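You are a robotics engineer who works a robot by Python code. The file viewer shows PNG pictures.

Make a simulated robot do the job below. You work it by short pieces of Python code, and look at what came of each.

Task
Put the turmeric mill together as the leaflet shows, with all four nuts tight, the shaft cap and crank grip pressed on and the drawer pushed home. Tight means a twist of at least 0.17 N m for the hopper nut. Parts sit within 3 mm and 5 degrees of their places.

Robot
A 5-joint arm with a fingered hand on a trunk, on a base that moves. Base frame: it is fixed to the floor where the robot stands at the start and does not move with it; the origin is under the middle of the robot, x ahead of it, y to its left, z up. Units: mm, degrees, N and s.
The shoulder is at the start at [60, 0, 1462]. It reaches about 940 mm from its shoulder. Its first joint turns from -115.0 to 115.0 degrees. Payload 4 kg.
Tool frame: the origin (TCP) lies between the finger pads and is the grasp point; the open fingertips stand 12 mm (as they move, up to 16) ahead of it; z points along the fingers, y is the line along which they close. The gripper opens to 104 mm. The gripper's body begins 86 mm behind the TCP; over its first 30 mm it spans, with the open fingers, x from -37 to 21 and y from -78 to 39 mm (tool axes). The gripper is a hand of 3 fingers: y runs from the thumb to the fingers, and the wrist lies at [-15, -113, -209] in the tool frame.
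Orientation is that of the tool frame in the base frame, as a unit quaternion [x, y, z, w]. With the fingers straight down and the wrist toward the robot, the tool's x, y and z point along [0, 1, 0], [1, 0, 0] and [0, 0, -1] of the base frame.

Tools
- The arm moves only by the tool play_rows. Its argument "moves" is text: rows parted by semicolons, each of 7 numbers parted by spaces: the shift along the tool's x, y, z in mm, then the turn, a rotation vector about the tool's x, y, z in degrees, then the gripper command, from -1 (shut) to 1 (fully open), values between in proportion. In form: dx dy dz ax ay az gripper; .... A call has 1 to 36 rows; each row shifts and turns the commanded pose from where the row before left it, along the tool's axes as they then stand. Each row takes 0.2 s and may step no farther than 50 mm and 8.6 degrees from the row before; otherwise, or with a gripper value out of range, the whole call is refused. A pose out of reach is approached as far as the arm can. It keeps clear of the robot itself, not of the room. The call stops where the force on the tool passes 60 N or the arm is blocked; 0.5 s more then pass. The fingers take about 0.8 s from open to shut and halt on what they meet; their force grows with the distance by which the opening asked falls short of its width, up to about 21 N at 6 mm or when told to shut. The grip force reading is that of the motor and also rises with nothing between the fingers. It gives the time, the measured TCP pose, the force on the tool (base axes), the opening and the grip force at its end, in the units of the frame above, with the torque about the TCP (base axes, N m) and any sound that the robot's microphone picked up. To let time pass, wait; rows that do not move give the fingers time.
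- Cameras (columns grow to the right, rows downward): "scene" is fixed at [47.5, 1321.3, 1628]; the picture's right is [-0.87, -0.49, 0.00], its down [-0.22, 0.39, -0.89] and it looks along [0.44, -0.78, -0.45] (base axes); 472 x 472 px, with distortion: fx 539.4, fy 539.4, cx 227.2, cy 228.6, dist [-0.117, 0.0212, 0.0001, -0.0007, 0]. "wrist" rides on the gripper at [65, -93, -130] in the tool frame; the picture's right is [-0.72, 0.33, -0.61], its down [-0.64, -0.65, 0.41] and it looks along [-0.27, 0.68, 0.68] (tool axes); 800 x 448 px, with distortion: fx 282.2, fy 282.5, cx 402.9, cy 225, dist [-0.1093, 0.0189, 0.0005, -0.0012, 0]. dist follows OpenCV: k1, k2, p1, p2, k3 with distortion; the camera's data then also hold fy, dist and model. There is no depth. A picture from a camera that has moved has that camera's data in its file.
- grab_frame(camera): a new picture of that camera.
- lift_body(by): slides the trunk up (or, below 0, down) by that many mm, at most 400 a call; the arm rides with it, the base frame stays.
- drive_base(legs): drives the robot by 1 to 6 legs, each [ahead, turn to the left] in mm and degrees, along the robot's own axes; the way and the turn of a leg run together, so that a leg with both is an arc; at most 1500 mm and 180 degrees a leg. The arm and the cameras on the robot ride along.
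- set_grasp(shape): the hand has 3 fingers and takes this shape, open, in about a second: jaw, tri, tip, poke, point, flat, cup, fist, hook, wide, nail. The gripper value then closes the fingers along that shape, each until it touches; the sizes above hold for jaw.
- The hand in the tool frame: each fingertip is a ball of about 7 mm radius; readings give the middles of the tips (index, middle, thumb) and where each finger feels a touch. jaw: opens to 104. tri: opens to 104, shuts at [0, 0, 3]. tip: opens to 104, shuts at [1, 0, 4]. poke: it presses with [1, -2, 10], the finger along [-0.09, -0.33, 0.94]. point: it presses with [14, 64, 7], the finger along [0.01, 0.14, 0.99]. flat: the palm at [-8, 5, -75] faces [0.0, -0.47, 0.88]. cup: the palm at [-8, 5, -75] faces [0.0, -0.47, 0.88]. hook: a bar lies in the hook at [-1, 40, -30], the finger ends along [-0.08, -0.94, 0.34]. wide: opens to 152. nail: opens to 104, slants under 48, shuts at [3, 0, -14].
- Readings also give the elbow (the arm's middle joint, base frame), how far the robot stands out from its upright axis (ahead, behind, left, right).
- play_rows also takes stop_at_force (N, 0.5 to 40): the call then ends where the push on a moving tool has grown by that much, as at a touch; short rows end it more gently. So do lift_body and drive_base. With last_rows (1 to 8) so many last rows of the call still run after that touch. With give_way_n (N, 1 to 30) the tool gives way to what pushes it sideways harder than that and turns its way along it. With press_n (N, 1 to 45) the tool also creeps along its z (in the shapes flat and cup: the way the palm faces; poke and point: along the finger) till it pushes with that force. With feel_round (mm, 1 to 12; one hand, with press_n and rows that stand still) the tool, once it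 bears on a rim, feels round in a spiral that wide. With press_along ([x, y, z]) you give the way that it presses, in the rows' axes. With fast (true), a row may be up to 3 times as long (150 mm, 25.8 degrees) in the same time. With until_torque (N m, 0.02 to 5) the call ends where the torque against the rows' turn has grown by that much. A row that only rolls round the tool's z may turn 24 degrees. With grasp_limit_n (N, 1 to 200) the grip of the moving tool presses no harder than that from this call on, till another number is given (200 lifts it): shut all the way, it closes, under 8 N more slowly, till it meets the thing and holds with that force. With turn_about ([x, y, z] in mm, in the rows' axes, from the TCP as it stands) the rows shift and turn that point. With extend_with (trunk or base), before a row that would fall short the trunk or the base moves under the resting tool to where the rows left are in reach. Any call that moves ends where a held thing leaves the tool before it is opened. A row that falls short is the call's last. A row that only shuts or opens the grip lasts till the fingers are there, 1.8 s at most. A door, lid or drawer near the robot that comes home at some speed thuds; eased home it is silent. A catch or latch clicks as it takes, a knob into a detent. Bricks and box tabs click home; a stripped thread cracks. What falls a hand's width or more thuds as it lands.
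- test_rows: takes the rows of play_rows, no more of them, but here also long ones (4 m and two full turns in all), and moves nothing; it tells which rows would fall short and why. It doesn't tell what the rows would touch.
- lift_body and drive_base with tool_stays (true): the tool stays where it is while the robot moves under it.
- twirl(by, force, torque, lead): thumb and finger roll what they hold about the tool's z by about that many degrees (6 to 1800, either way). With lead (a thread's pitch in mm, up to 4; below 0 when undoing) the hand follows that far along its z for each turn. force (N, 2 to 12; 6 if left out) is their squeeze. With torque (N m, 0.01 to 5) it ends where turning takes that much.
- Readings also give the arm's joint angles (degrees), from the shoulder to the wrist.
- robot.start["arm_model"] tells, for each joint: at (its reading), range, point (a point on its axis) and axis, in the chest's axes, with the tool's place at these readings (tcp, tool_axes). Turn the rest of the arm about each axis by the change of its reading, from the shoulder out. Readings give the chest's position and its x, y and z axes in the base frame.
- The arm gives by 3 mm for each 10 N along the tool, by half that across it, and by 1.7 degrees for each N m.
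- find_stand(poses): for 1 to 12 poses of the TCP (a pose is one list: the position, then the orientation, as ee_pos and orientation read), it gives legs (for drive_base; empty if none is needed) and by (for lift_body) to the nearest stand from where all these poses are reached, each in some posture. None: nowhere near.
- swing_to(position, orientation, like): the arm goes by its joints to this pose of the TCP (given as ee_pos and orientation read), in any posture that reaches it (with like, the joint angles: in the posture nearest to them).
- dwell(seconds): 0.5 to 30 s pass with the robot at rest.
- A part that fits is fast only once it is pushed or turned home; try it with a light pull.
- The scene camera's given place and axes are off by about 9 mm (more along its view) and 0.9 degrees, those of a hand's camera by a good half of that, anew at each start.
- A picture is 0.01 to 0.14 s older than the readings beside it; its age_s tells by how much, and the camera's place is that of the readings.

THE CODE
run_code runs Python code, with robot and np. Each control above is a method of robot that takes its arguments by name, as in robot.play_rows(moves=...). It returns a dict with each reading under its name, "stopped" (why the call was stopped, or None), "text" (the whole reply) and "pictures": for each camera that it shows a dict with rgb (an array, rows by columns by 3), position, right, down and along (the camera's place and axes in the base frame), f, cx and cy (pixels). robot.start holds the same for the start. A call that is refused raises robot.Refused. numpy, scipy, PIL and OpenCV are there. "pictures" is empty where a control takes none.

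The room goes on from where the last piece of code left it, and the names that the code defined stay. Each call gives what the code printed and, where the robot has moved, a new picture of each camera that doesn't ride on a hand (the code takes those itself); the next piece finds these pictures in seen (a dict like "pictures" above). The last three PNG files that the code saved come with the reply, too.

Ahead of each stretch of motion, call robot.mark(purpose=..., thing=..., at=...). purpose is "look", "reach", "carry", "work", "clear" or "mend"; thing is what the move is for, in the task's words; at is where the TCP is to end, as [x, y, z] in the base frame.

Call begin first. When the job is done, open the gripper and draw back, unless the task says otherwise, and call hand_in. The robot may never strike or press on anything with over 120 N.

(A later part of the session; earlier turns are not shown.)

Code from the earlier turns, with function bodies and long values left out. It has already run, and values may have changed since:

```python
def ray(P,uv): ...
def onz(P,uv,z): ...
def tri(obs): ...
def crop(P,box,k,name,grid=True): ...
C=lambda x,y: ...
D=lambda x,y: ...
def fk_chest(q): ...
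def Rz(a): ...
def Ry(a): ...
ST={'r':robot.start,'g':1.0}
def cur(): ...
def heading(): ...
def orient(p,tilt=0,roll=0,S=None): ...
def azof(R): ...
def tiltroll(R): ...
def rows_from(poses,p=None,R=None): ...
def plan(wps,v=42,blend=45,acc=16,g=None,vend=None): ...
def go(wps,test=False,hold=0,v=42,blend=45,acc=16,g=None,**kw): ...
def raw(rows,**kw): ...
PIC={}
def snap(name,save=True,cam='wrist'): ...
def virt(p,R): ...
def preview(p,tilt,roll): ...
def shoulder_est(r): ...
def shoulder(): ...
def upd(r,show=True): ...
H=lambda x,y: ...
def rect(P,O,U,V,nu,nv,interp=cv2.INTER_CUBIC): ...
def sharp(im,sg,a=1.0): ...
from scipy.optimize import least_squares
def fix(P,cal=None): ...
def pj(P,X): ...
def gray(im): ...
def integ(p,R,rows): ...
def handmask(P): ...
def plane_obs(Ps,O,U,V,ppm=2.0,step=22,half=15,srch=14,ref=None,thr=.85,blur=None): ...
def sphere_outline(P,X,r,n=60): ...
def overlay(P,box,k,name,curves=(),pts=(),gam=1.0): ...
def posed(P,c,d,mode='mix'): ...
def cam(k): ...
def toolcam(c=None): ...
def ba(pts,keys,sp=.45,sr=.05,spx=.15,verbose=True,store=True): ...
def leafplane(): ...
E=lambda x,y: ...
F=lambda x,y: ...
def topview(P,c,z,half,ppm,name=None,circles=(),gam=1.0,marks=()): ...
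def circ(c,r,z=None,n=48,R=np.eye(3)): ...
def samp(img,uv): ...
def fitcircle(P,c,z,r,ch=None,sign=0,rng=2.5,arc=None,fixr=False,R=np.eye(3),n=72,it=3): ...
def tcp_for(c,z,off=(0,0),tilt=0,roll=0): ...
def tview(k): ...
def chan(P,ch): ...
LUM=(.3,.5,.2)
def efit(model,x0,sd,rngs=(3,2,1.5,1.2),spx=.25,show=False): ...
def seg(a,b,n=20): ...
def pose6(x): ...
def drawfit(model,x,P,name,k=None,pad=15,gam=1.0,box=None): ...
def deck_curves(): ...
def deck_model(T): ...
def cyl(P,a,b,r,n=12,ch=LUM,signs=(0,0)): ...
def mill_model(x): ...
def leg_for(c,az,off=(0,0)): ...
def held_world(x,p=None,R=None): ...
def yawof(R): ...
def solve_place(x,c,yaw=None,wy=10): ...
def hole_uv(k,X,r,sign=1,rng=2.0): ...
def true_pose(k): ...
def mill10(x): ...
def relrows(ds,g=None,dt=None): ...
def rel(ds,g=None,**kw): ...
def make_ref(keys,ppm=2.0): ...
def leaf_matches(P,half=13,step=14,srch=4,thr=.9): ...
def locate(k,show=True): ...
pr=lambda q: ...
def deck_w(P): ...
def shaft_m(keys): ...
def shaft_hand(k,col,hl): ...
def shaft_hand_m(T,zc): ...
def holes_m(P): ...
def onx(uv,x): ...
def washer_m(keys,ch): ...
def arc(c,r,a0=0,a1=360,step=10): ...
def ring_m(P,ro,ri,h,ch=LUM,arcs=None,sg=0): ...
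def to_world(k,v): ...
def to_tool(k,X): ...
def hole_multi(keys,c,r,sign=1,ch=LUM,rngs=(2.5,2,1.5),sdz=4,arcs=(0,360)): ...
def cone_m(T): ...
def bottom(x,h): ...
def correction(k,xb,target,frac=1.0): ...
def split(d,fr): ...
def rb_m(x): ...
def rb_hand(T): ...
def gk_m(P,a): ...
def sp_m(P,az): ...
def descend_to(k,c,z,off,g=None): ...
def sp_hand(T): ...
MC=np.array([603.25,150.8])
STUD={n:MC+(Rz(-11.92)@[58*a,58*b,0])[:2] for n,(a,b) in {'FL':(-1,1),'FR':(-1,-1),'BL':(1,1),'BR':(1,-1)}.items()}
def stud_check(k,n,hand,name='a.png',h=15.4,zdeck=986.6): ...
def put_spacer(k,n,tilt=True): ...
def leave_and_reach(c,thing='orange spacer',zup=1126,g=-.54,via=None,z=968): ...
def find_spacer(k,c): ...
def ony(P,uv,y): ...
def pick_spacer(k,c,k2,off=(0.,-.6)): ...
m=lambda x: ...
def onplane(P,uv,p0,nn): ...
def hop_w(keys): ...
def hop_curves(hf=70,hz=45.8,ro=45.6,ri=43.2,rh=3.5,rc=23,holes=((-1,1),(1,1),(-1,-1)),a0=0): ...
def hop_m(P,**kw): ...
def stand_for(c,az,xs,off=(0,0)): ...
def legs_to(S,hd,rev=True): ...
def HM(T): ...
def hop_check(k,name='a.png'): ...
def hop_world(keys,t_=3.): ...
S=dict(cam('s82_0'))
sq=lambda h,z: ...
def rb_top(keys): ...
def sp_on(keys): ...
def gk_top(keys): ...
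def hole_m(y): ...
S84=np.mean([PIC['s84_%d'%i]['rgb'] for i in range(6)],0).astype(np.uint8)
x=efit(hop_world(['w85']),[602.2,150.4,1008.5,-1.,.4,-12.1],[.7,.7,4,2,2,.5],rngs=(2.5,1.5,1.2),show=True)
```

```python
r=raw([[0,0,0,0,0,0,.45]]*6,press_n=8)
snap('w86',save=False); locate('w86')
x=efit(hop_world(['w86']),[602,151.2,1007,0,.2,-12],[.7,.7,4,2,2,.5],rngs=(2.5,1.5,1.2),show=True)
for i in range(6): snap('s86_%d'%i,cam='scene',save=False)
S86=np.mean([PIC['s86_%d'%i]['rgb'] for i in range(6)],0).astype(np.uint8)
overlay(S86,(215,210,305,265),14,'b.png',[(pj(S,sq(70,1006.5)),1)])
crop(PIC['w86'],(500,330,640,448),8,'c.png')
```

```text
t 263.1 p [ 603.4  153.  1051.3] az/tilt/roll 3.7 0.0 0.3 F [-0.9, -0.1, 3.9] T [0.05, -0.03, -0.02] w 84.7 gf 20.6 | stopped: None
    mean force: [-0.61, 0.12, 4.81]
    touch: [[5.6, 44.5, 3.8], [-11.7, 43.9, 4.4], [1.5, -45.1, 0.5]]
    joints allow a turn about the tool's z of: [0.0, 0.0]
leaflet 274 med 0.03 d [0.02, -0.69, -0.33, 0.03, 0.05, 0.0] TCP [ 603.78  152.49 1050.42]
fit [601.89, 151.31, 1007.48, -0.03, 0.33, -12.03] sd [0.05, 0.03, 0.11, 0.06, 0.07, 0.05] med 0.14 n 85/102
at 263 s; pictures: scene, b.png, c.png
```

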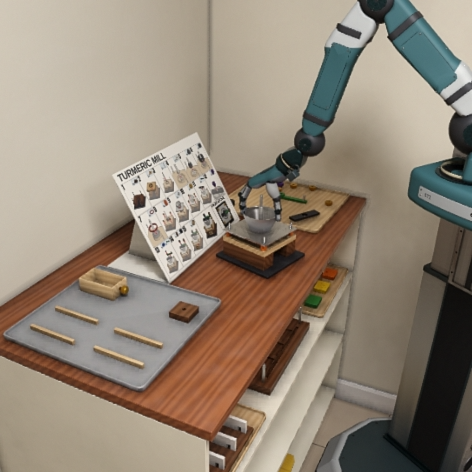

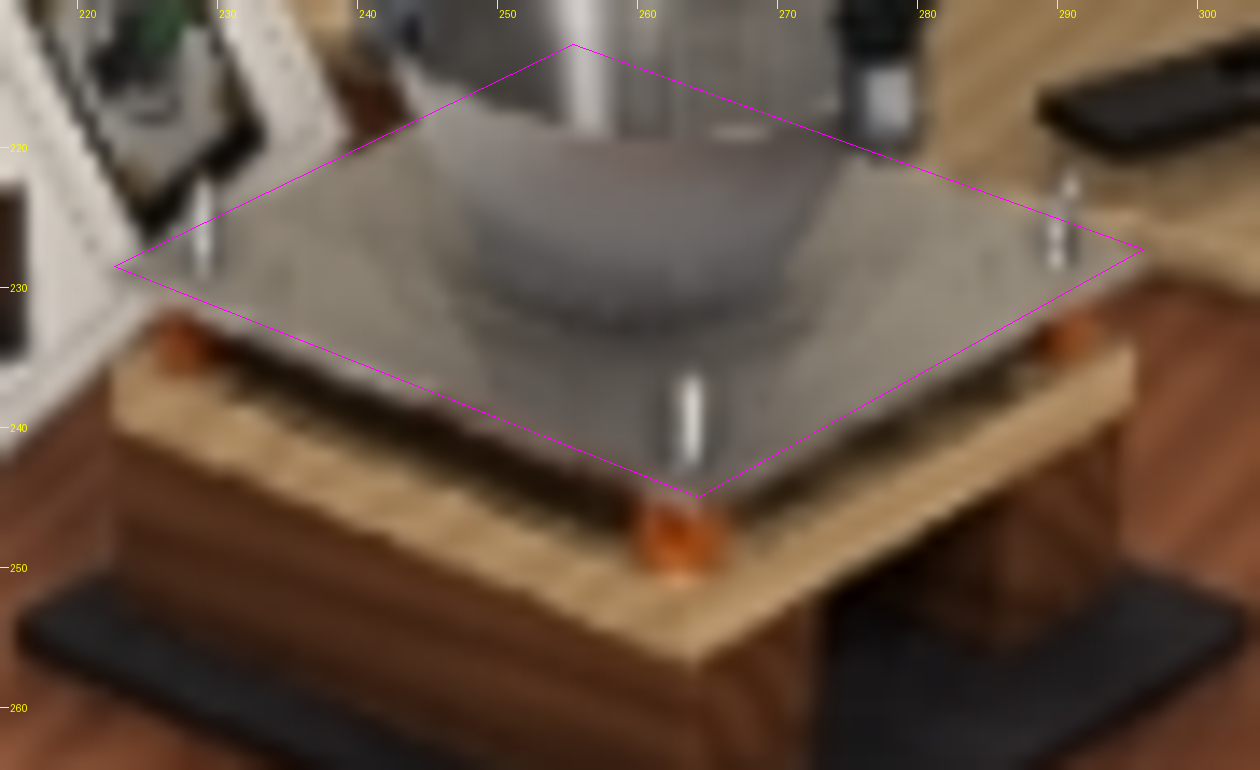

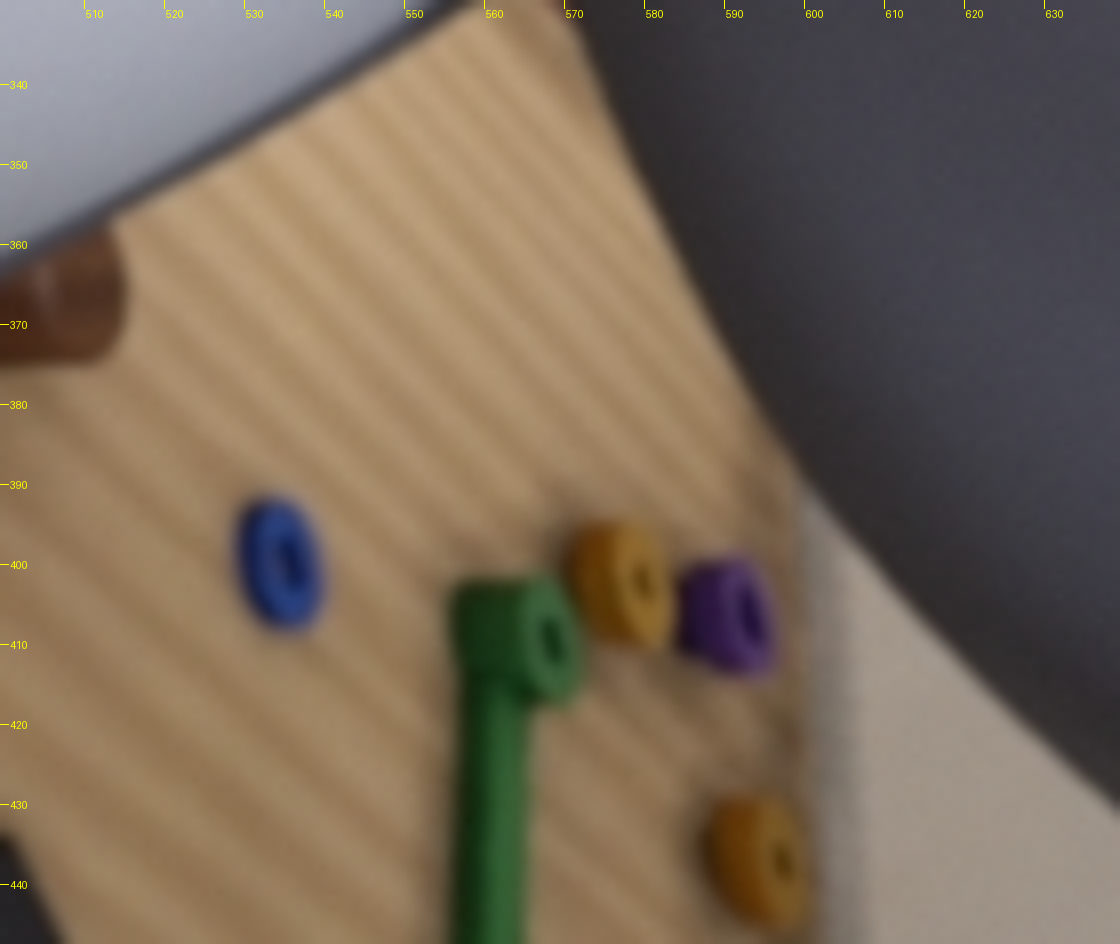

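```python
T=tview('w63b')
for nm,uv,xx in [('tip',(823,535),-.7),('dip',(853,508),1),('pip',(905,462),3),('mcp',(1030,395),6),('pip out',(905,418),3),('dip out',(832,492),1),('prox out',(985,365),6),('thumb ip',(800,658),0),('thumb mcp',(905,675),0),('thumb base',(1090,560),0)]:
    print(nm,ony(T,H(*uv),xx).round(1))
GOLD=(.6,.2,-.8)
def nut_m(keys):
    def m(x):
        out=[]
        for k in keys:
            P=cam(k); c=np.array(x[:3]); a=np.degrees(np.arctan2(c[1]-P['position'][1],c[0]-P['position'][0]))
            out+=[(P,arc(c,x[3],a-80,a+80,10),0,LUM),(P,arc(c-[0,0,x[4]],x[3],a+110,a+250,10),0,LUM),(P,arc(c,3,0,360,30),1,LUM)]
        return out
    return m
NUT={'n1':np.array([751.5,-297,938.]),'n2':np.array([720,-360.5,938.]),'n3':np.array([655,-379,938.]),'n4':np.array([557,-277,938.])}
for k in ['w32','w38','w44','w57','w58','w59','w61','w62','w69','w70','w73','w78','w79','w86']:
    if k in PIC:
        P=cam(k); print(k,P['position'].round(),[pj(P,c).round() for c in NUT.values()])
```

```text
tip [21.1 -0.7 -3.8]
dip [24.8  1.  10.7]
pip [31.1  3.  32.5]
mcp [25.1  6.  76.5]
pip out [57.3  3.  25.1]
dip out [40.6  1.  -6.6]
prox out [52.9  6.  60.2]
thumb ip [-26.2   0.   11.3]
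thumb mcp [-36.6   0.   49.7]
thumb base [-22.2   0.   86.8]
w32 [ 503.  185. 1248.] [array([539., 478.]), array([554., 523.]), array([554., 586.]), array([498., 654.])]
w38 [ 506.  188. 1251.] [array([554., 462.]), array([571., 504.]), array([574., 564.]), array([523., 629.])]
w44 [ 499.  187. 1250.] [array([540., 478.]), array([554., 523.]), array([555., 586.]), array([499., 651.])]
w57 [ 503.  187. 1251.] [array([559., 458.]), array([577., 499.]), array([582., 558.]), array([534., 626.])]
w58 [ 419.  714. 1251.] [array([1483., 2002.]), array([2590., 3978.]), array([ 6092., 10903.]), array([13151., 28860.])]
w59 [ 526.  488. 1094.] [array([680., 437.]), array([698., 468.]), array([721., 521.]), array([753., 625.])]
w61 [ 611.  185. 1165.] [array([521., 263.]), array([542., 283.]), array([557., 316.]), array([549., 381.])]
w62 [ 610.  186. 1125.] [array([545., 254.]), array([565., 274.]), array([581., 310.]), array([577., 377.])]
w69 [ 619.  289. 1169.] [array([571., 321.]), array([588., 341.]), array([599., 375.]), array([591., 437.])]
w70 [ 616.  291. 1126.] [array([589., 322.]), array([605., 343.]), array([618., 379.]), array([615., 445.])]
w73 [ 508.  317. 1168.] [array([559., 263.]), array([575., 282.]), array([586., 311.]), array([579., 356.])]
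w78 [ 512.  210. 1299.] [array([515., 399.]), array([530., 429.]), array([532., 469.]), array([490., 516.])]
w79 [ 514.  214. 1199.] [array([567., 400.]), array([584., 434.]), array([590., 480.]), array([556., 540.])]
w86 [ 513.  214. 1176.] [array([579., 401.]), array([596., 436.]), array([603., 484.]), array([573., 549.])]
at 263 s; pictures: none, as the robot has not moved
```

```python
obsL={'w65':[(960,190),(1180,2)],'w66':[(975,183),(1195,2)],'w69':[(1195,360),(1598,156)],'w70':[(1215,362),(1598,174)],'w73':[(1103,325),(1598,38)],'w74':[(1085,318),(1598,15)]}
def res(p):
    o=[]
    for k,uvs in obsL.items():
        P=cam(k)
        for uv in uvs:
            d=np.array(ray(P,H(*uv))).reshape(-1)[-3:]; d=d[:2]/np.linalg.norm(d[:2]); w=p-P['position'][:2]; o.append(w[0]*d[1]-w[1]*d[0])
    d=np.array(ray(S,(209.5,60))).reshape(-1)[-3:]; d=d[:2]/np.linalg.norm(d[:2]); w=p-S['position'][:2]; o.append(w[0]*d[1]-w[1]*d[0])
    return o
s_=least_squares(res,[1082,-383]); print(s_.x,np.round(s_.fun,1))
print(onz(cam('w65'),H(957,192),923),onz(cam('w66'),H(973,186),923))
topview(cam('w78'),(700,-330),938,110,4,'a.png',circles=[]); topview(cam('w69'),(640,-330),938,120,4,'b.png')
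```

```text
[1088.71 -391.69] [ 0.7 -4.8  1.5 -6.1 -0.6  0.8 -1.5 -0.3  1.1 -1.2 13.1 -0.5 -2.4]
[1093.64 -394.67  923.  ] [1088.25 -390.83  923.  ]
at 263 s; pictures: a.png, b.png
```

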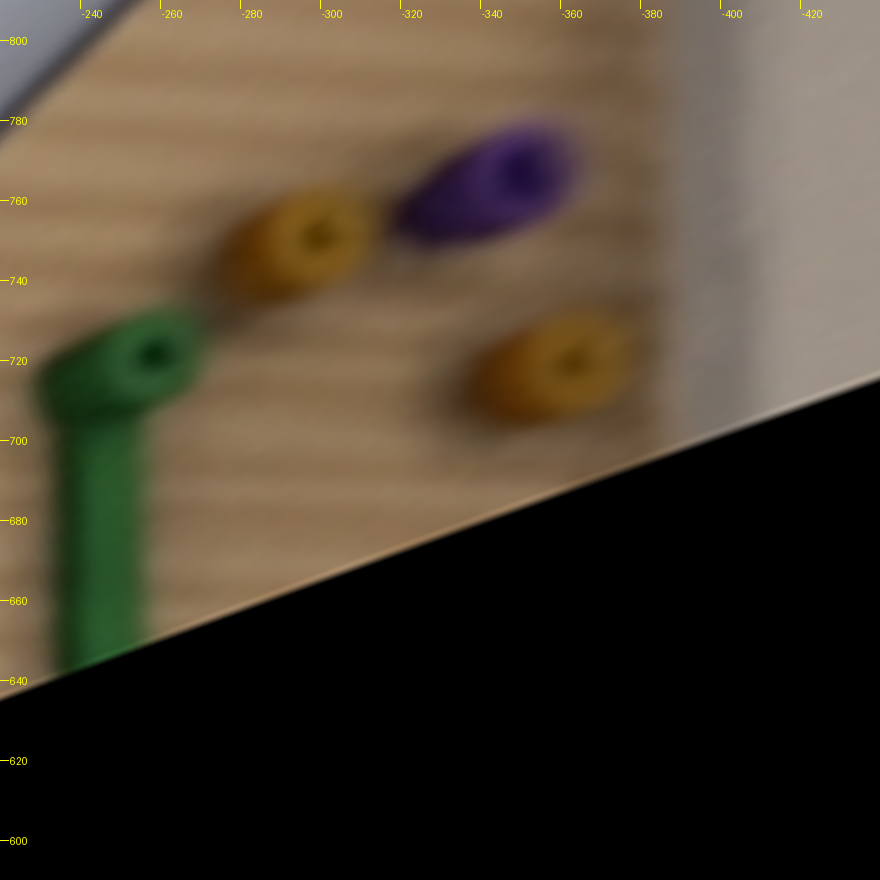

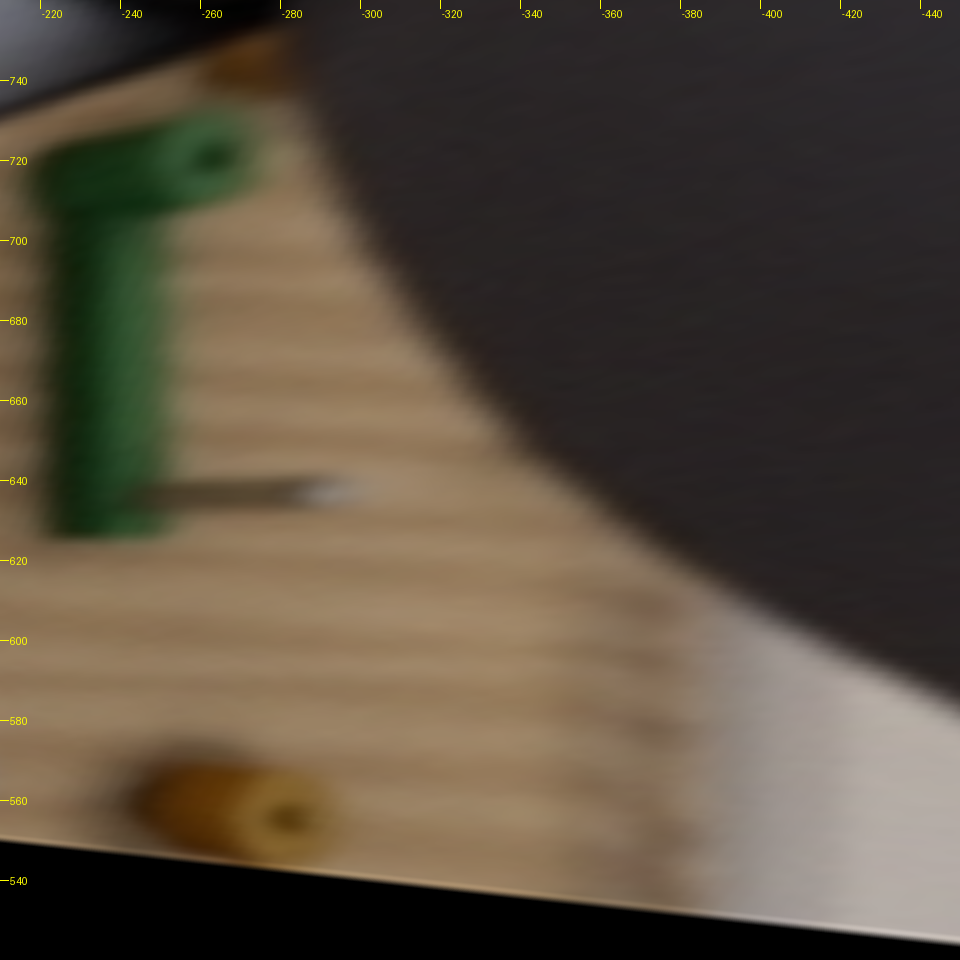

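```python
robot.mark(purpose='clear',thing='hopper',at=[603,152,1080])
r=rel([(0,0,.7,0,0,1),(0,0,.5,0,0,1)])
p,_=cur(); t=tcp_for((751.5,-298),976,(0,-.6)); print(t)
robot.mark(purpose='reach',thing='nut',at=[t[0],t[1],938.5])
W=[(p[0],p[1],p[2]+36),(p[0]+6,p[1]-70,1092),(t[0]-25,t[1]+35,1025),tuple(t)]
r=go(W,v=46,acc=13,blend=22)
r=upd(robot.set_grasp(shape='tip')); ST['g']=1
snap('w87'); locate('w87')
```

```text
t 264.4 p [ 603.8  152.1 1047.8] az/tilt/roll 3.6 -0.1 0.1 F [-0.7, -1.3, 0.6] T [0.02, -0.02, 0.0] w 101.8 gf 0.1 | stopped: None
    joints allow a turn about the tool's z of: [0.0, 0.0]
[ 752.   -298.33  976.  ]
t 268.1 p [ 752.4 -299.3  977.9] az/tilt/roll -34.1 -0.1 -0.2 F [-0.4, -0.6, 0.4] T [0.02, 0.01, 0.0] w 101.8 gf 0.1 | stopped: None
    joints allow a turn about the tool's z of: [0.0, 0.0]
t 269.0 p [ 752.4 -299.1  977.7] az/tilt/roll -34.1 -0.1 -0.2 F [0.1, 0.3, 0.0] T [-0.02, 0.02, -0.02] w 100.2 gf 0.1 | stopped: None
leaflet not seen
at 269 s; pictures: scene, w87.png
```

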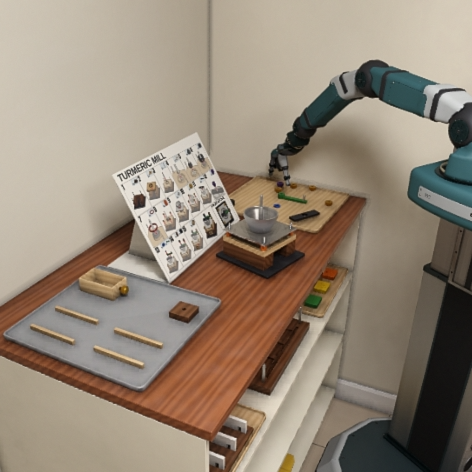

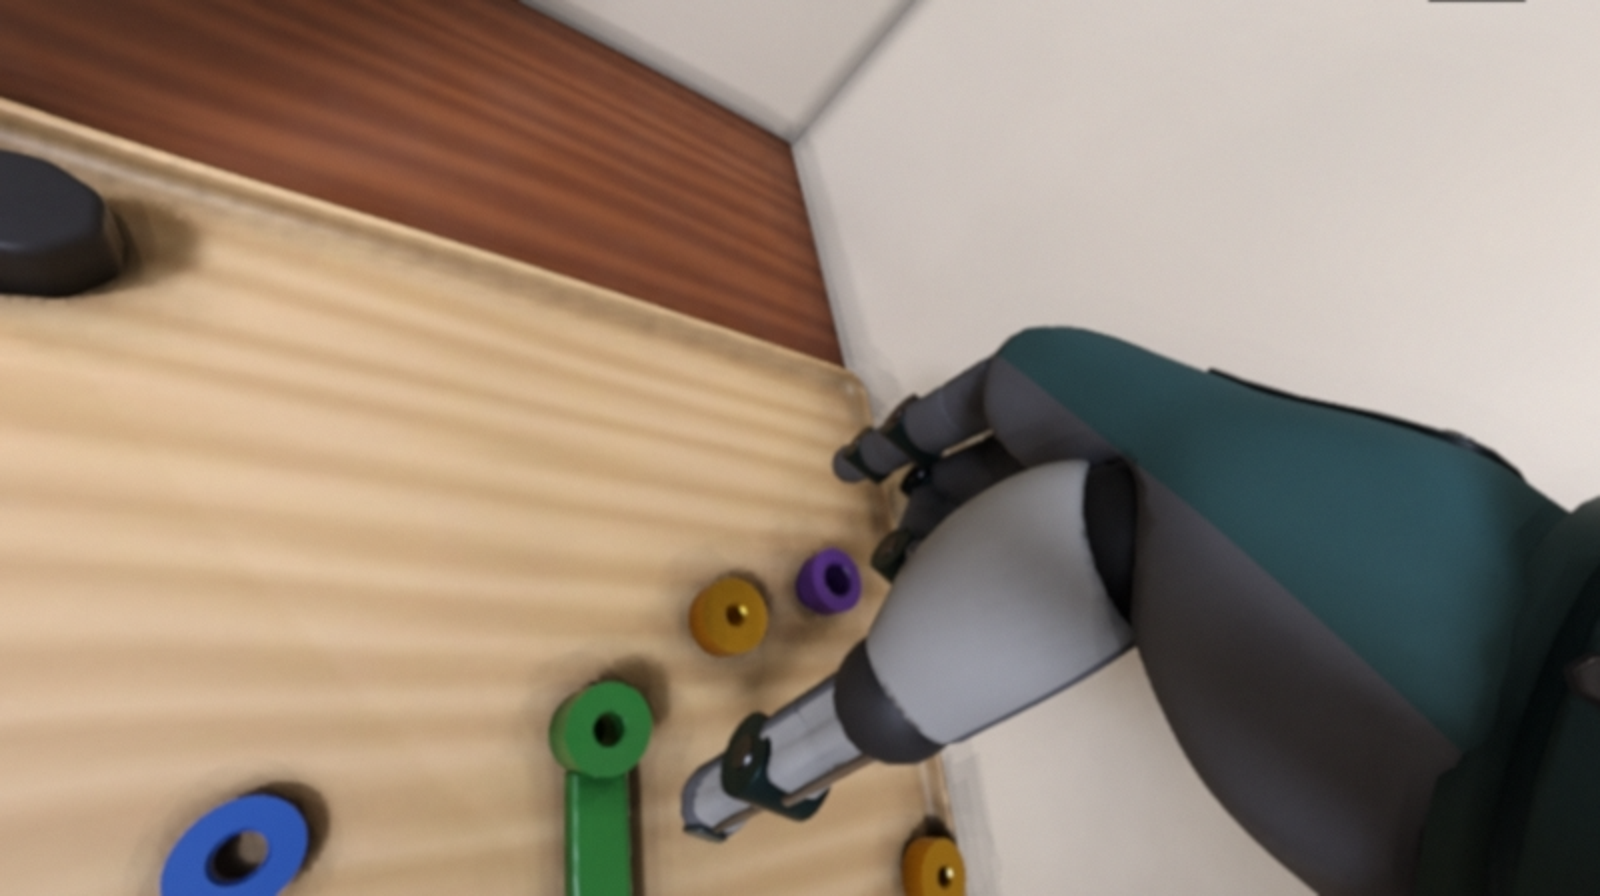

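```python
Pw=cam('w87'); BLU=(0,0,1)
def nut_w(P,sg=1):
    def m(x):
        c=np.array(x[:3]); a=np.degrees(np.arctan2(c[1]-P['position'][1],c[0]-P['position'][0]))
        return [(P,arc(c,x[3],a-85,a+85,10),sg,BLU),(P,arc(c-[0,0,x[4]],x[3],a+95,a+265,10),sg,BLU),(P,arc(c,x[5],0,360,20),1,(.5,.5,0))]
    return m
x=efit(nut_w(Pw),[751.5,-298,937,12,10,3],[3,3,.1,1,3,.6],rngs=(4,3,2,1.5),show=True); N1=x
drawfit(nut_w(Pw),x,PIC['w87'],'a.png',pad=25)
print('n3',onz(Pw,H(946,875),937),'purple',onz(Pw,H(837,580),941.5),'hub',onz(Pw,H(608,729),940),'blue',onz(Pw,H(237,857),931))
print('counter end',[onz(Pw,H(*uv),923) for uv in [(792,145),(818,255),(845,365)]],'tray rim',[onz(Pw,H(*uv),934) for uv in [(868,400),(944,765),(948,815)]])
print(tri([(Pw,H(737,614)),(cam('w86'),(580,402.5)),(cam('w78'),H(1033,800))]))
print(tri([(Pw,H(837,580)),(cam('w86'),(593.2,406.5))]),tri([(Pw,H(608,729)),(cam('w86'),(568.3,409.5))]))
crop(PIC['w87'],(410,360,520,448),9,'b.png')
```

```text
fit [751.22, -298.29, 937.0, 12.34, 8.92, 3.19] sd [0.05, 0.1, 0.1, 0.07, 0.28, 0.06] med 0.22 n 55/55
n3 [ 652.66 -380.63  937.  ] purple [ 763.98 -343.39  941.5 ] hub [ 719.76 -253.61  940.  ] blue [ 700.73 -177.73  931.  ]
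counter end [array([1075.1 , -380.52,  923.  ]), array([ 970.75, -385.57,  923.  ]), array([ 890.38, -390.74,  923.  ])] tray rim [array([ 861.87, -391.08,  934.  ]), array([ 689.48, -394.46,  934.  ]), array([ 671.2 , -391.31,  934.  ])]
(array([ 750.97, -297.99,  939.9 ]), [0.4, 1.0, 0.7])
(array([ 763.15, -342.45,  942.89]), [0.5, 0.5]) (array([ 719.29, -253.31,  941.58]), [0.5, 0.5])
at 269 s; pictures: a.png, b.png
```

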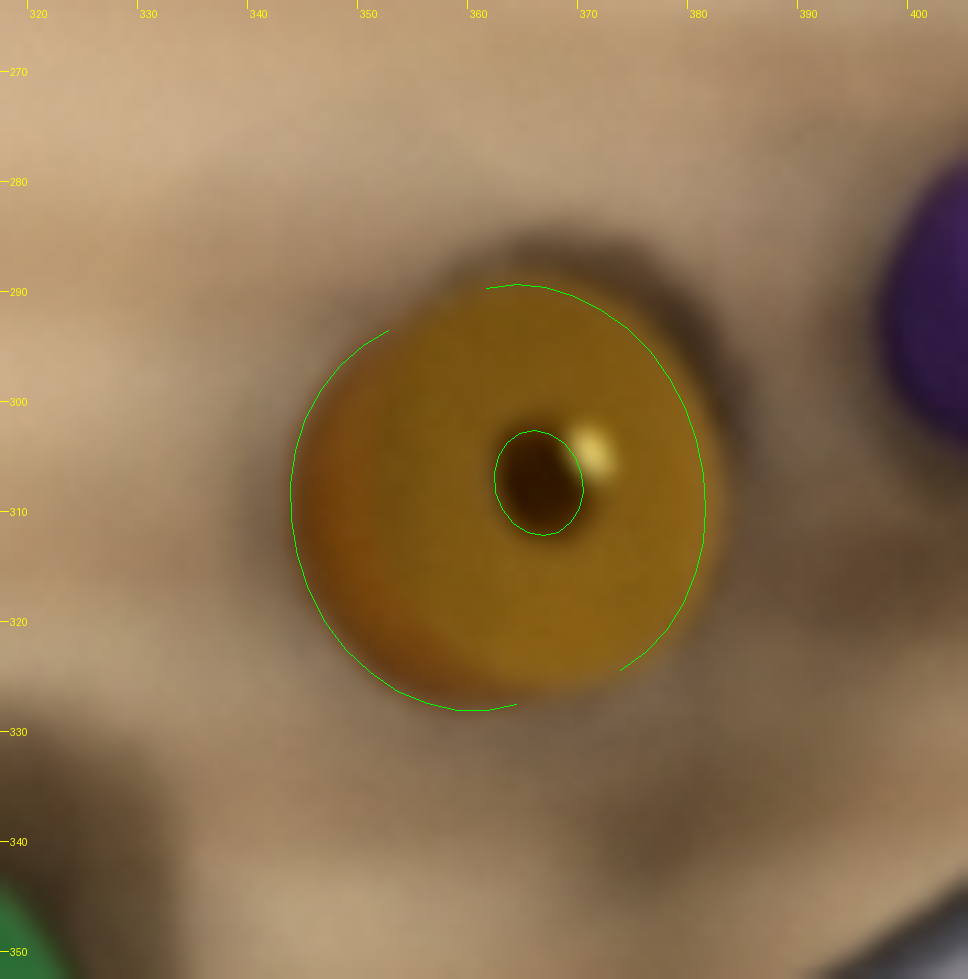

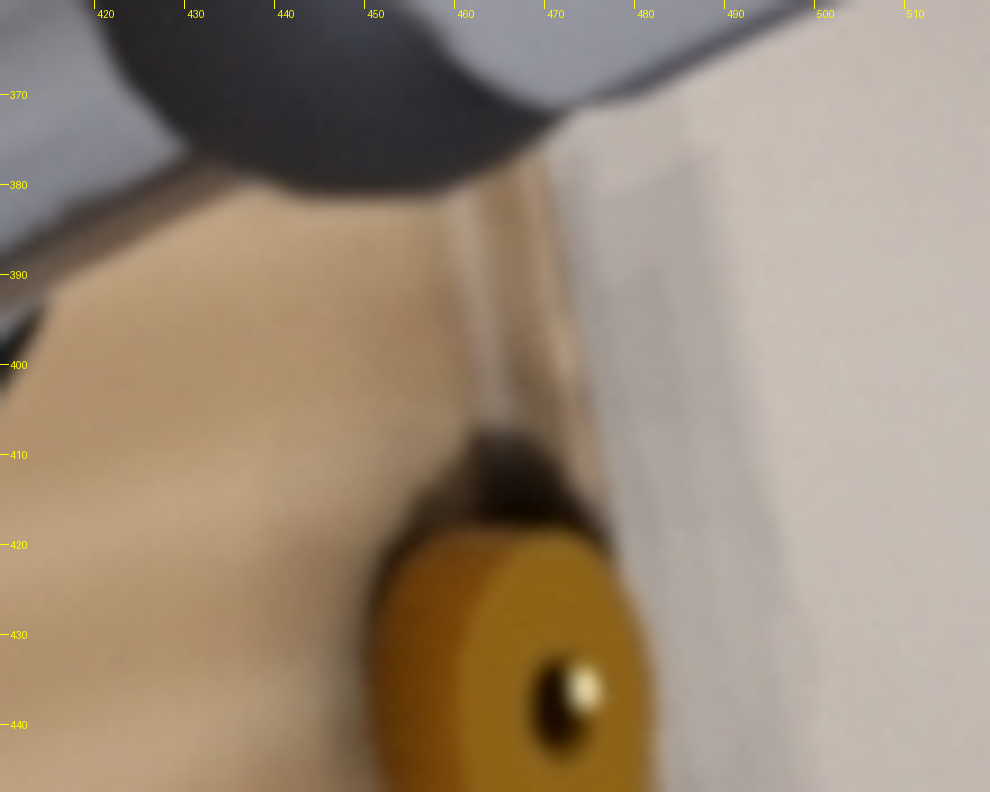

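```python
YEL=(.5,.5,-1)
def nut_w(P,zb=926.3):
    def m(x):
        c=np.array(x[:3]); a=np.degrees(np.arctan2(c[1]-P['position'][1],c[0]-P['position'][0]))
        return [(P,arc(c,x[3],a-85,a+85,10),-1,YEL),(P,arc([c[0],c[1],zb],x[3],a+95,a+265,10),1,BLU),(P,arc(c,x[4],a+40,a+320,20),1,(.5,.5,0))]
    return m
x=efit(nut_w(Pw),[751.2,-298.3,938.3,12.8,3.2],[3,3,2,1,.6],rngs=(3,2,1.5),show=True); N1=x
drawfit(nut_w(Pw),x,PIC['w87'],'a.png',pad=25)
def descend_close(k,c,z,off,g0,g1):
    p,R=true_pose(k); t0,r0=tiltroll(R); t=tcp_for(c,z,off); d=t-p
    fz=(.06,.14,.26,.27,.18,.09); fl=(.3,.4,.3,0,0,0); gs=[g0+(g1-g0)*f for f in (.4,.8,1,1,1,1)]
    return rel([(d[0]*l,d[1]*l,d[2]*f,-t0*l,-r0*l,g) for f,l,g in zip(fz,fl,gs)])
print(to_tool('w87',N1[:3]))
```

```text
fit [751.64, -299.4, 936.66, 12.54, 3.81] sd [0.05, 0.13, 0.29, 0.08, 0.07] med 0.12 n 48/51
[ -0.44  -0.86 -39.99]
at 269 s; pictures: a.png
```

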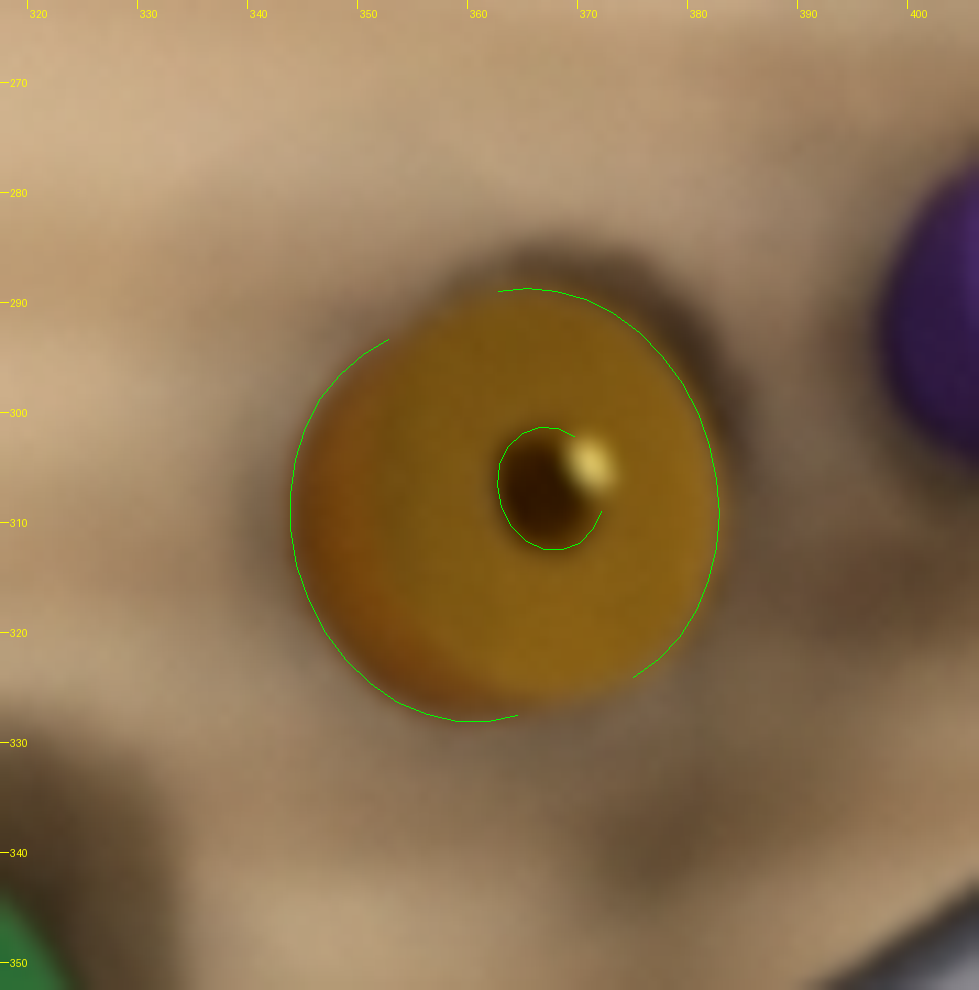

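```python
def descend_touch(k,c,z,off,g1,f=2.,tilt=0,extra=3):
    p,R=true_pose(k); t0,r0=tiltroll(R); t=tcp_for(c,z,off,tilt); d=t-p; n=max(3,int(np.ceil((-d[2]-2)/5)))
    g0=ST['g']; rows=[]
    for i in range(n):
        l=(.4,.4,.2)[i] if i<3 else 0; g=g0+(g1-g0)*min(1,(i+1)/3)
        rows.append((d[0]*l,d[1]*l,(d[2]+2)/n,(tilt-t0)*l,-r0*l,g))
    rows+=[(0,0,-1,0,0,g1)]*(2+extra)
    return rel(rows,stop_at_force=f)
robot.mark(purpose='reach',thing='nut',at=[752,-299.5,938])
r=descend_touch('w87',N1[:2],938.3,(0,-.6),-.35,tilt=1.)
print(r['fingertips'])
snap('w88')
```

```text
t 271.8 p [ 752.5 -298.4  938.2] az/tilt/roll -34.1 1.0 -0.2 F [0.6, 1.0, 1.7] T [0.06, 0.06, 0.0] w 33.5 gf 0.0 | stopped: None
    touch: [-, -, [2.9, -29.4, 11.7]]
    joints allow a turn about the tool's z of: [0.0, 0.0]
[[0.7, 23.4, 4.2], [-9.0, -3.2, -47.3], [0.1, -25.1, 3.1]]
at 272 s; pictures: scene, w88.png
```

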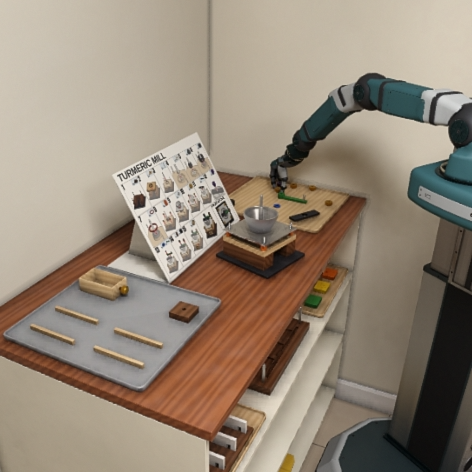

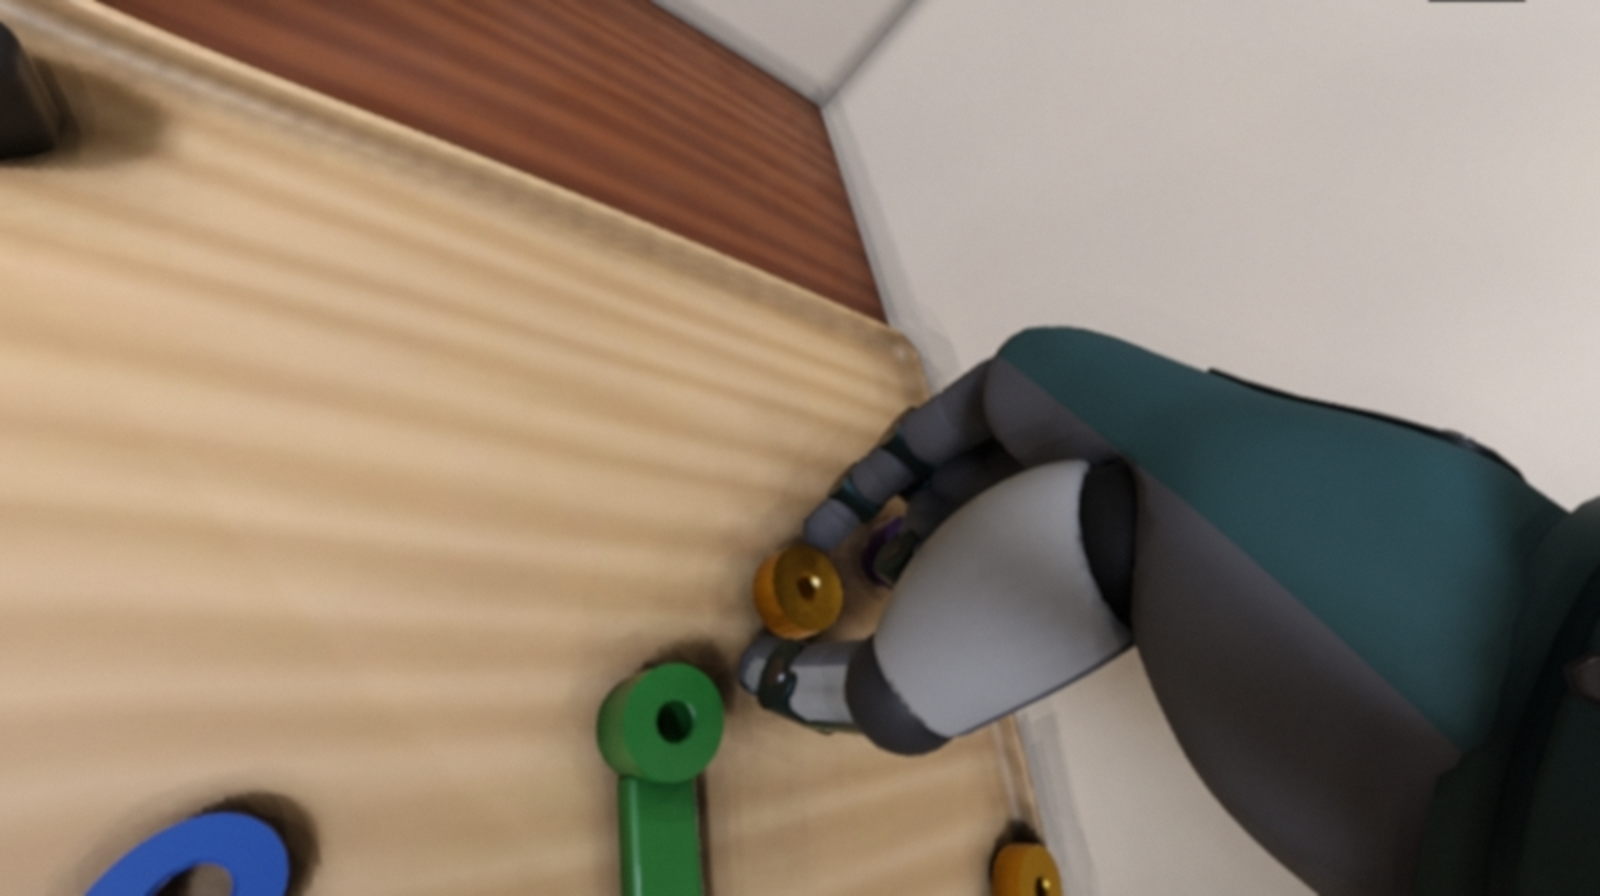

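```python
T=tview('w88')
def nut_h(T,h=11.,R_=12.7,full=False):
    def m(x):
        t,R=pose6([*x[:5],0]); hh,rr=(x[5],x[6]) if len(x)>5 else (h,R_)
        a=np.degrees(np.arctan2(t[1]-T['position'][1],t[0]-T['position'][0]))
        L=lambda X:X@R.T+t
        return [(T,L(arc([0,0,0],rr,a-80,a+20,8)),0,YEL),(T,L(arc([0,0,0],rr,a+55,a+100,8)),0,YEL),(T,L(arc([0,0,-hh],rr,a+100,a+(250 if full else 195),8)),0,YEL),(T,L(arc([0,0,0],3.4,a+40,a+320,20)),1,(.5,.5,0))]
    return m
x=efit(nut_h(T,full=True),[0,-1,-1,0,1,11,12.7],[3,3,.7,.3,.3,2,.5],rngs=(3,2,1.5),show=True)
drawfit(nut_h(T,full=True),x,PIC['w88'],'a.png',pad=20)
print(tri([(cam('w87'),(367.5,307)),(cam('w88'),H(807,586))]))
```

```text
fit [-0.28, -1.26, -0.95, -0.26, 0.63, 8.82, 13.01] sd [0.45, 0.36, 0.66, 0.28, 0.28, 0.26, 0.1] med 0.25 n 52/53
(array([ 751.29, -297.87,  938.85]), [0.2, 0.2])
at 272 s; pictures: a.png
```

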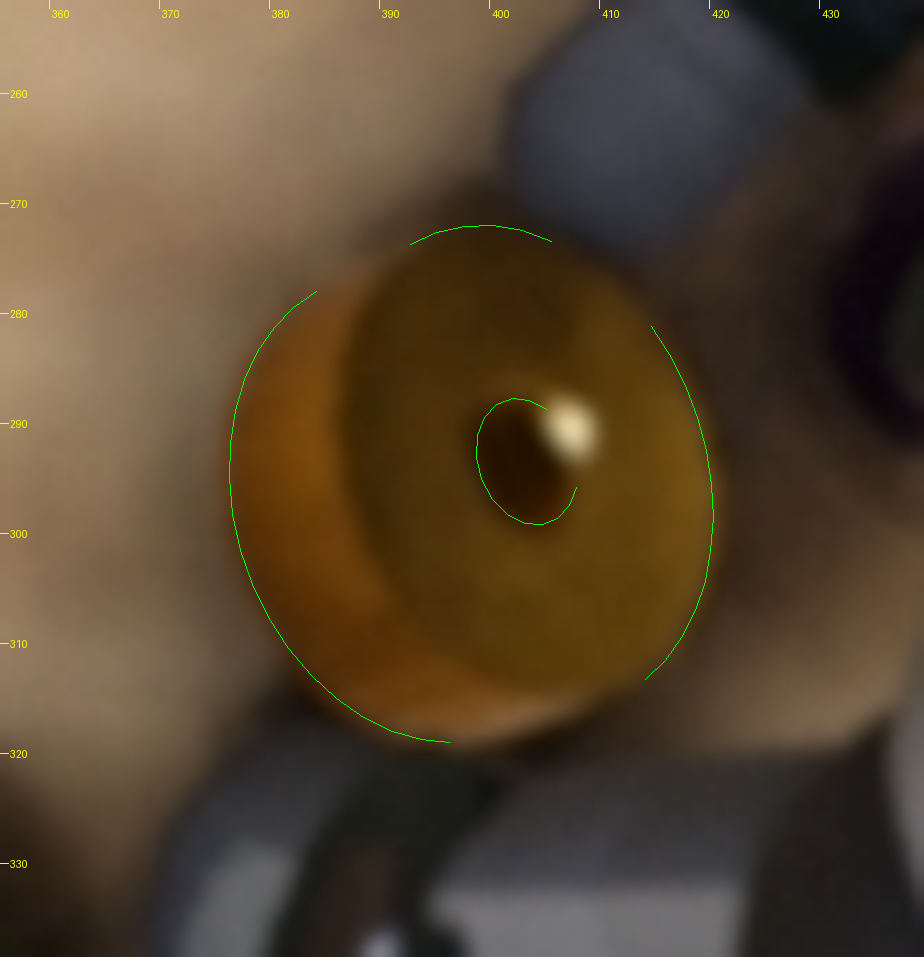

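```python
r=raw([[-1.7,.7,0,.6,0,0,-.35],[0,0,0,0,0,0,-.35],[0,0,0,0,0,0,-1],[0,0,0,0,0,0,-1]],grasp_limit_n=7) if False else None
p,R=cur(); d=R@np.array([-1.7,.7,0])
r=rel([(d[0],d[1],0,-.8,0,-.35),(0,0,0,0,0,-.35),(0,0,0,0,0,-1),(0,0,0,0,0,-1)],grasp_limit_n=7)
snap('w89',save=False); T=tview('w89')
NH=efit(nut_h(T,h=9.5,R_=13),[-.6,0,-1.8,0,0],[3,3,.3,2,2],rngs=(3,2,1.5),show=True)
drawfit(nut_h(T,h=9.5,R_=13),NH,PIC['w89'],'a.png',pad=20)
```

```text
t 273.3 p [ 753.4 -300.5  937.7] az/tilt/roll -34.2 0.5 -0.0 F [0.6, -0.5, 2.2] T [-0.02, -0.06, -0.02] w 20.3 gf 6.9 | stopped: None
    mean force: [0.51, 0.02, 2.93]
    touch: [[2.4, 17.4, 9.8], -, [-0.2, -11.3, 3.0]]
    joints allow a turn about the tool's z of: [0.0, 0.0]
fit [1.83, -0.82, -2.37, 0.29, -0.7] sd [0.19, 0.14, 0.26, 0.67, 0.74] med 0.25 n 45/46
at 273 s; pictures: scene, a.png
```

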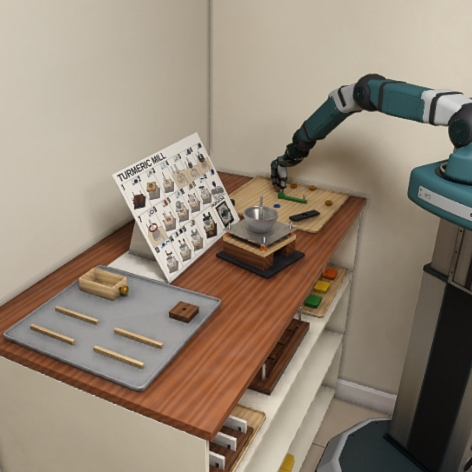

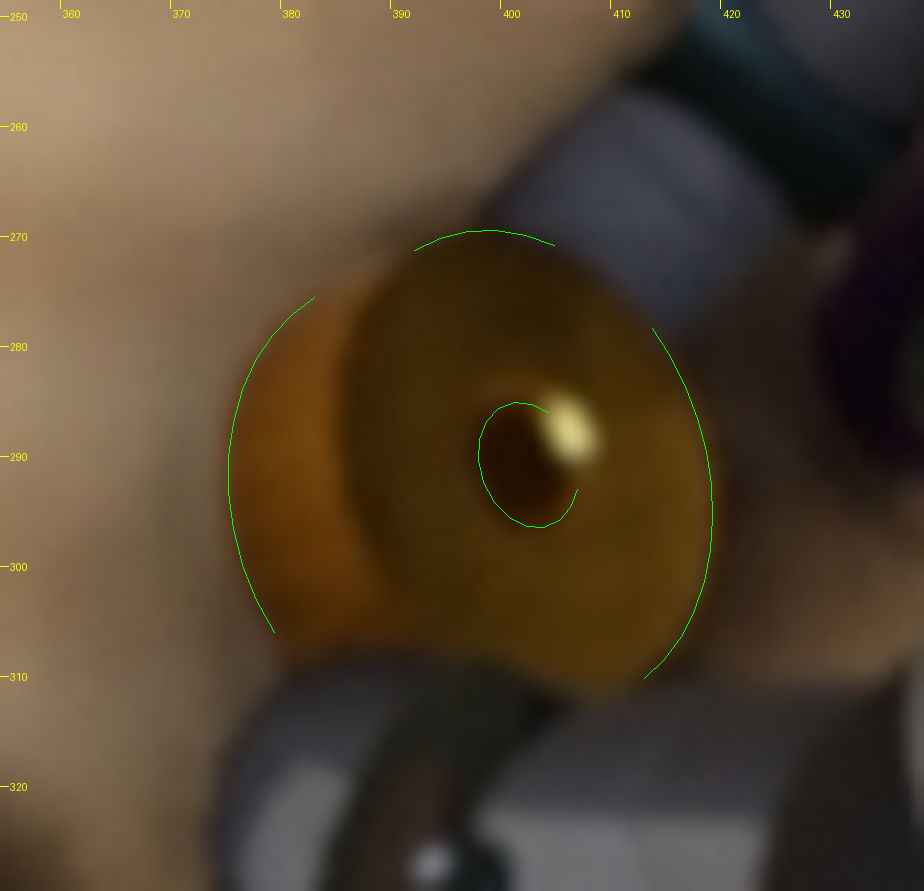

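```python
robot.mark(purpose='carry',thing='nut',at=[*STUD['BR'],1030])
r=rel([(0,0,2),(0,0,5),(0,0,10),(-1,2,12),(-1,2,8)])
snap('w90',save=False); T=tview('w90')
NH=efit(nut_h(T,h=9.5,R_=13),[0,-.5,-2,0,0],[3,3,.3,3,3],rngs=(3,2,1.5),show=True)
drawfit(nut_h(T,h=9.5,R_=13),NH,PIC['w90'],'a.png',pad=20); print(r['fingertips'])
```

```text
t 274.8 p [ 749.5 -296.1  971.6] az/tilt/roll -33.8 0.2 0.2 F [0.5, 0.8, -1.3] T [-0.01, 0.0, -0.01] w 19.7 gf 6.9 | stopped: None
    touch: [[-0.3, 10.9, 3.1], -, [0.2, -13.3, 3.0]]
    joints allow a turn about the tool's z of: [0.0, 0.0]
fit [1.25, -0.37, -2.41, -1.91, -1.17] sd [0.2, 0.15, 0.27, 0.78, 0.85] med 0.26 n 44/46
[[1.6, 16.4, 3.8], [-9.1, -3.0, -58.2], [-0.5, -18.3, 2.5]]
at 275 s; pictures: scene, a.png
```

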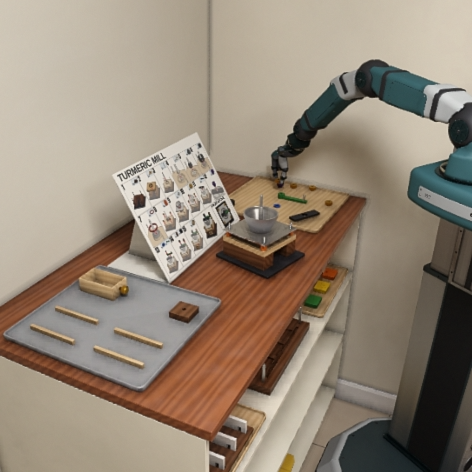

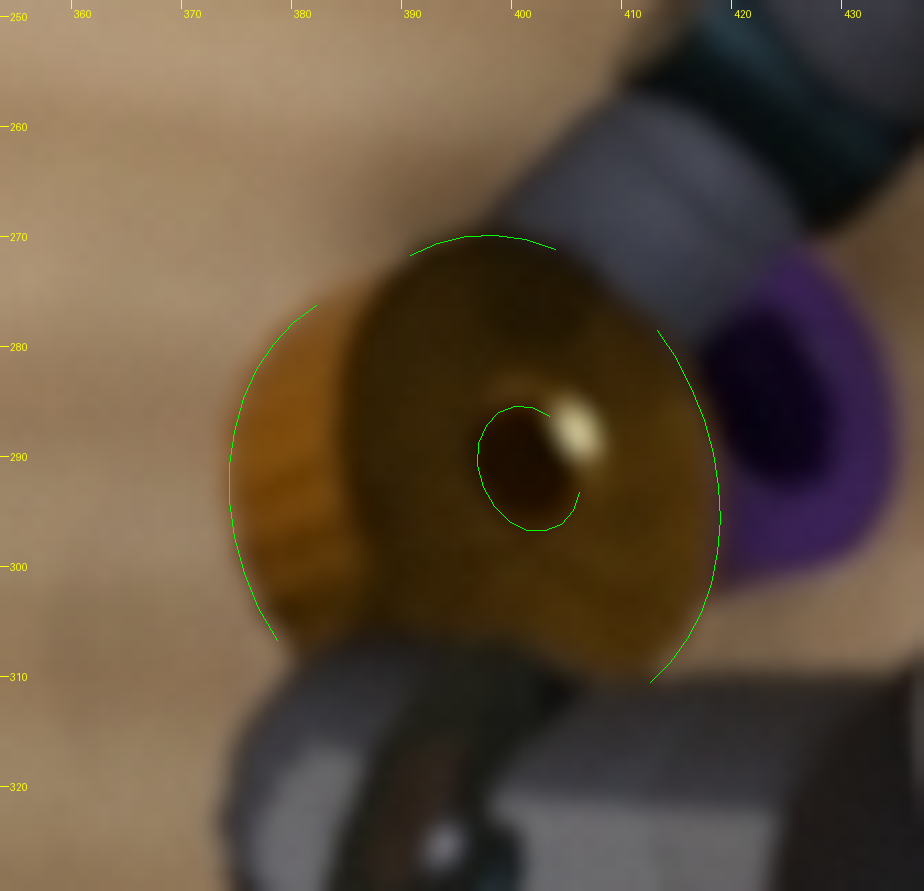

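```python
NHf=lambda T: nut_h(T,h=9.2,R_=12.75)
NH=efit(NHf(T),[-.3,.7,-.2,0,0],[3,3,.05,2,2],rngs=(3,2,1.5),show=True)
n='BR'; b=bottom(NH,11.5); v,e=solve_place([*b,0,0,0],np.array([*STUD[n],1027.5])); print(v)
p,_=cur()
W=[(p[0]-20,p[1]+50,1030),(v[0]+8,v[1]-70,1072),(v[0],v[1]-1,1060),tuple(v)]
r=go(W,v=44,acc=12,blend=25,hold=1); print(r['fingertips'])
snap('w91'); locate('w91'); T=tview('w91')
NH=efit(NHf(T),NH,[3,3,.05,2,2],rngs=(3,2,1.5),show=True)
stud_check('w91',n,NHf(T)(NH),zdeck=1007)
```

```text
fit [-0.28, 0.8, -0.21, -1.58, -1.3] sd [0.08, 0.08, 0.05, 0.74, 0.79] med 0.28 n 43/46
[ 648.     81.59 1039.2     0.      0.  ]
t 278.0 p [ 648.7   80.5 1039.7] az/tilt/roll -4.4 -0.1 -0.1 F [0.3, -0.2, 0.3] T [0.03, -0.01, 0.01] w 19.7 gf 6.6 | stopped: None
    touch: [[1.5, 12.4, 3.7], -, [1.1, -12.5, 2.9]]
    joints allow a turn about the tool's z of: [0.0, 0.0]
[[0.6, 16.2, 4.1], [-8.9, -2.3, -59.1], [1.1, -17.6, 3.1]]
leaflet 236 med 0.03 d [-1.01, -0.32, 0.12, -0.01, 0.06, 0.02] TCP [ 647.69   80.43 1039.83]
fit [0.51, 1.01, -0.21, -1.79, 1.65] sd [0.09, 0.09, 0.05, 0.83, 0.78] med 0.21 n 39/46
at 278 s; pictures: scene, w91.png, a.png
```

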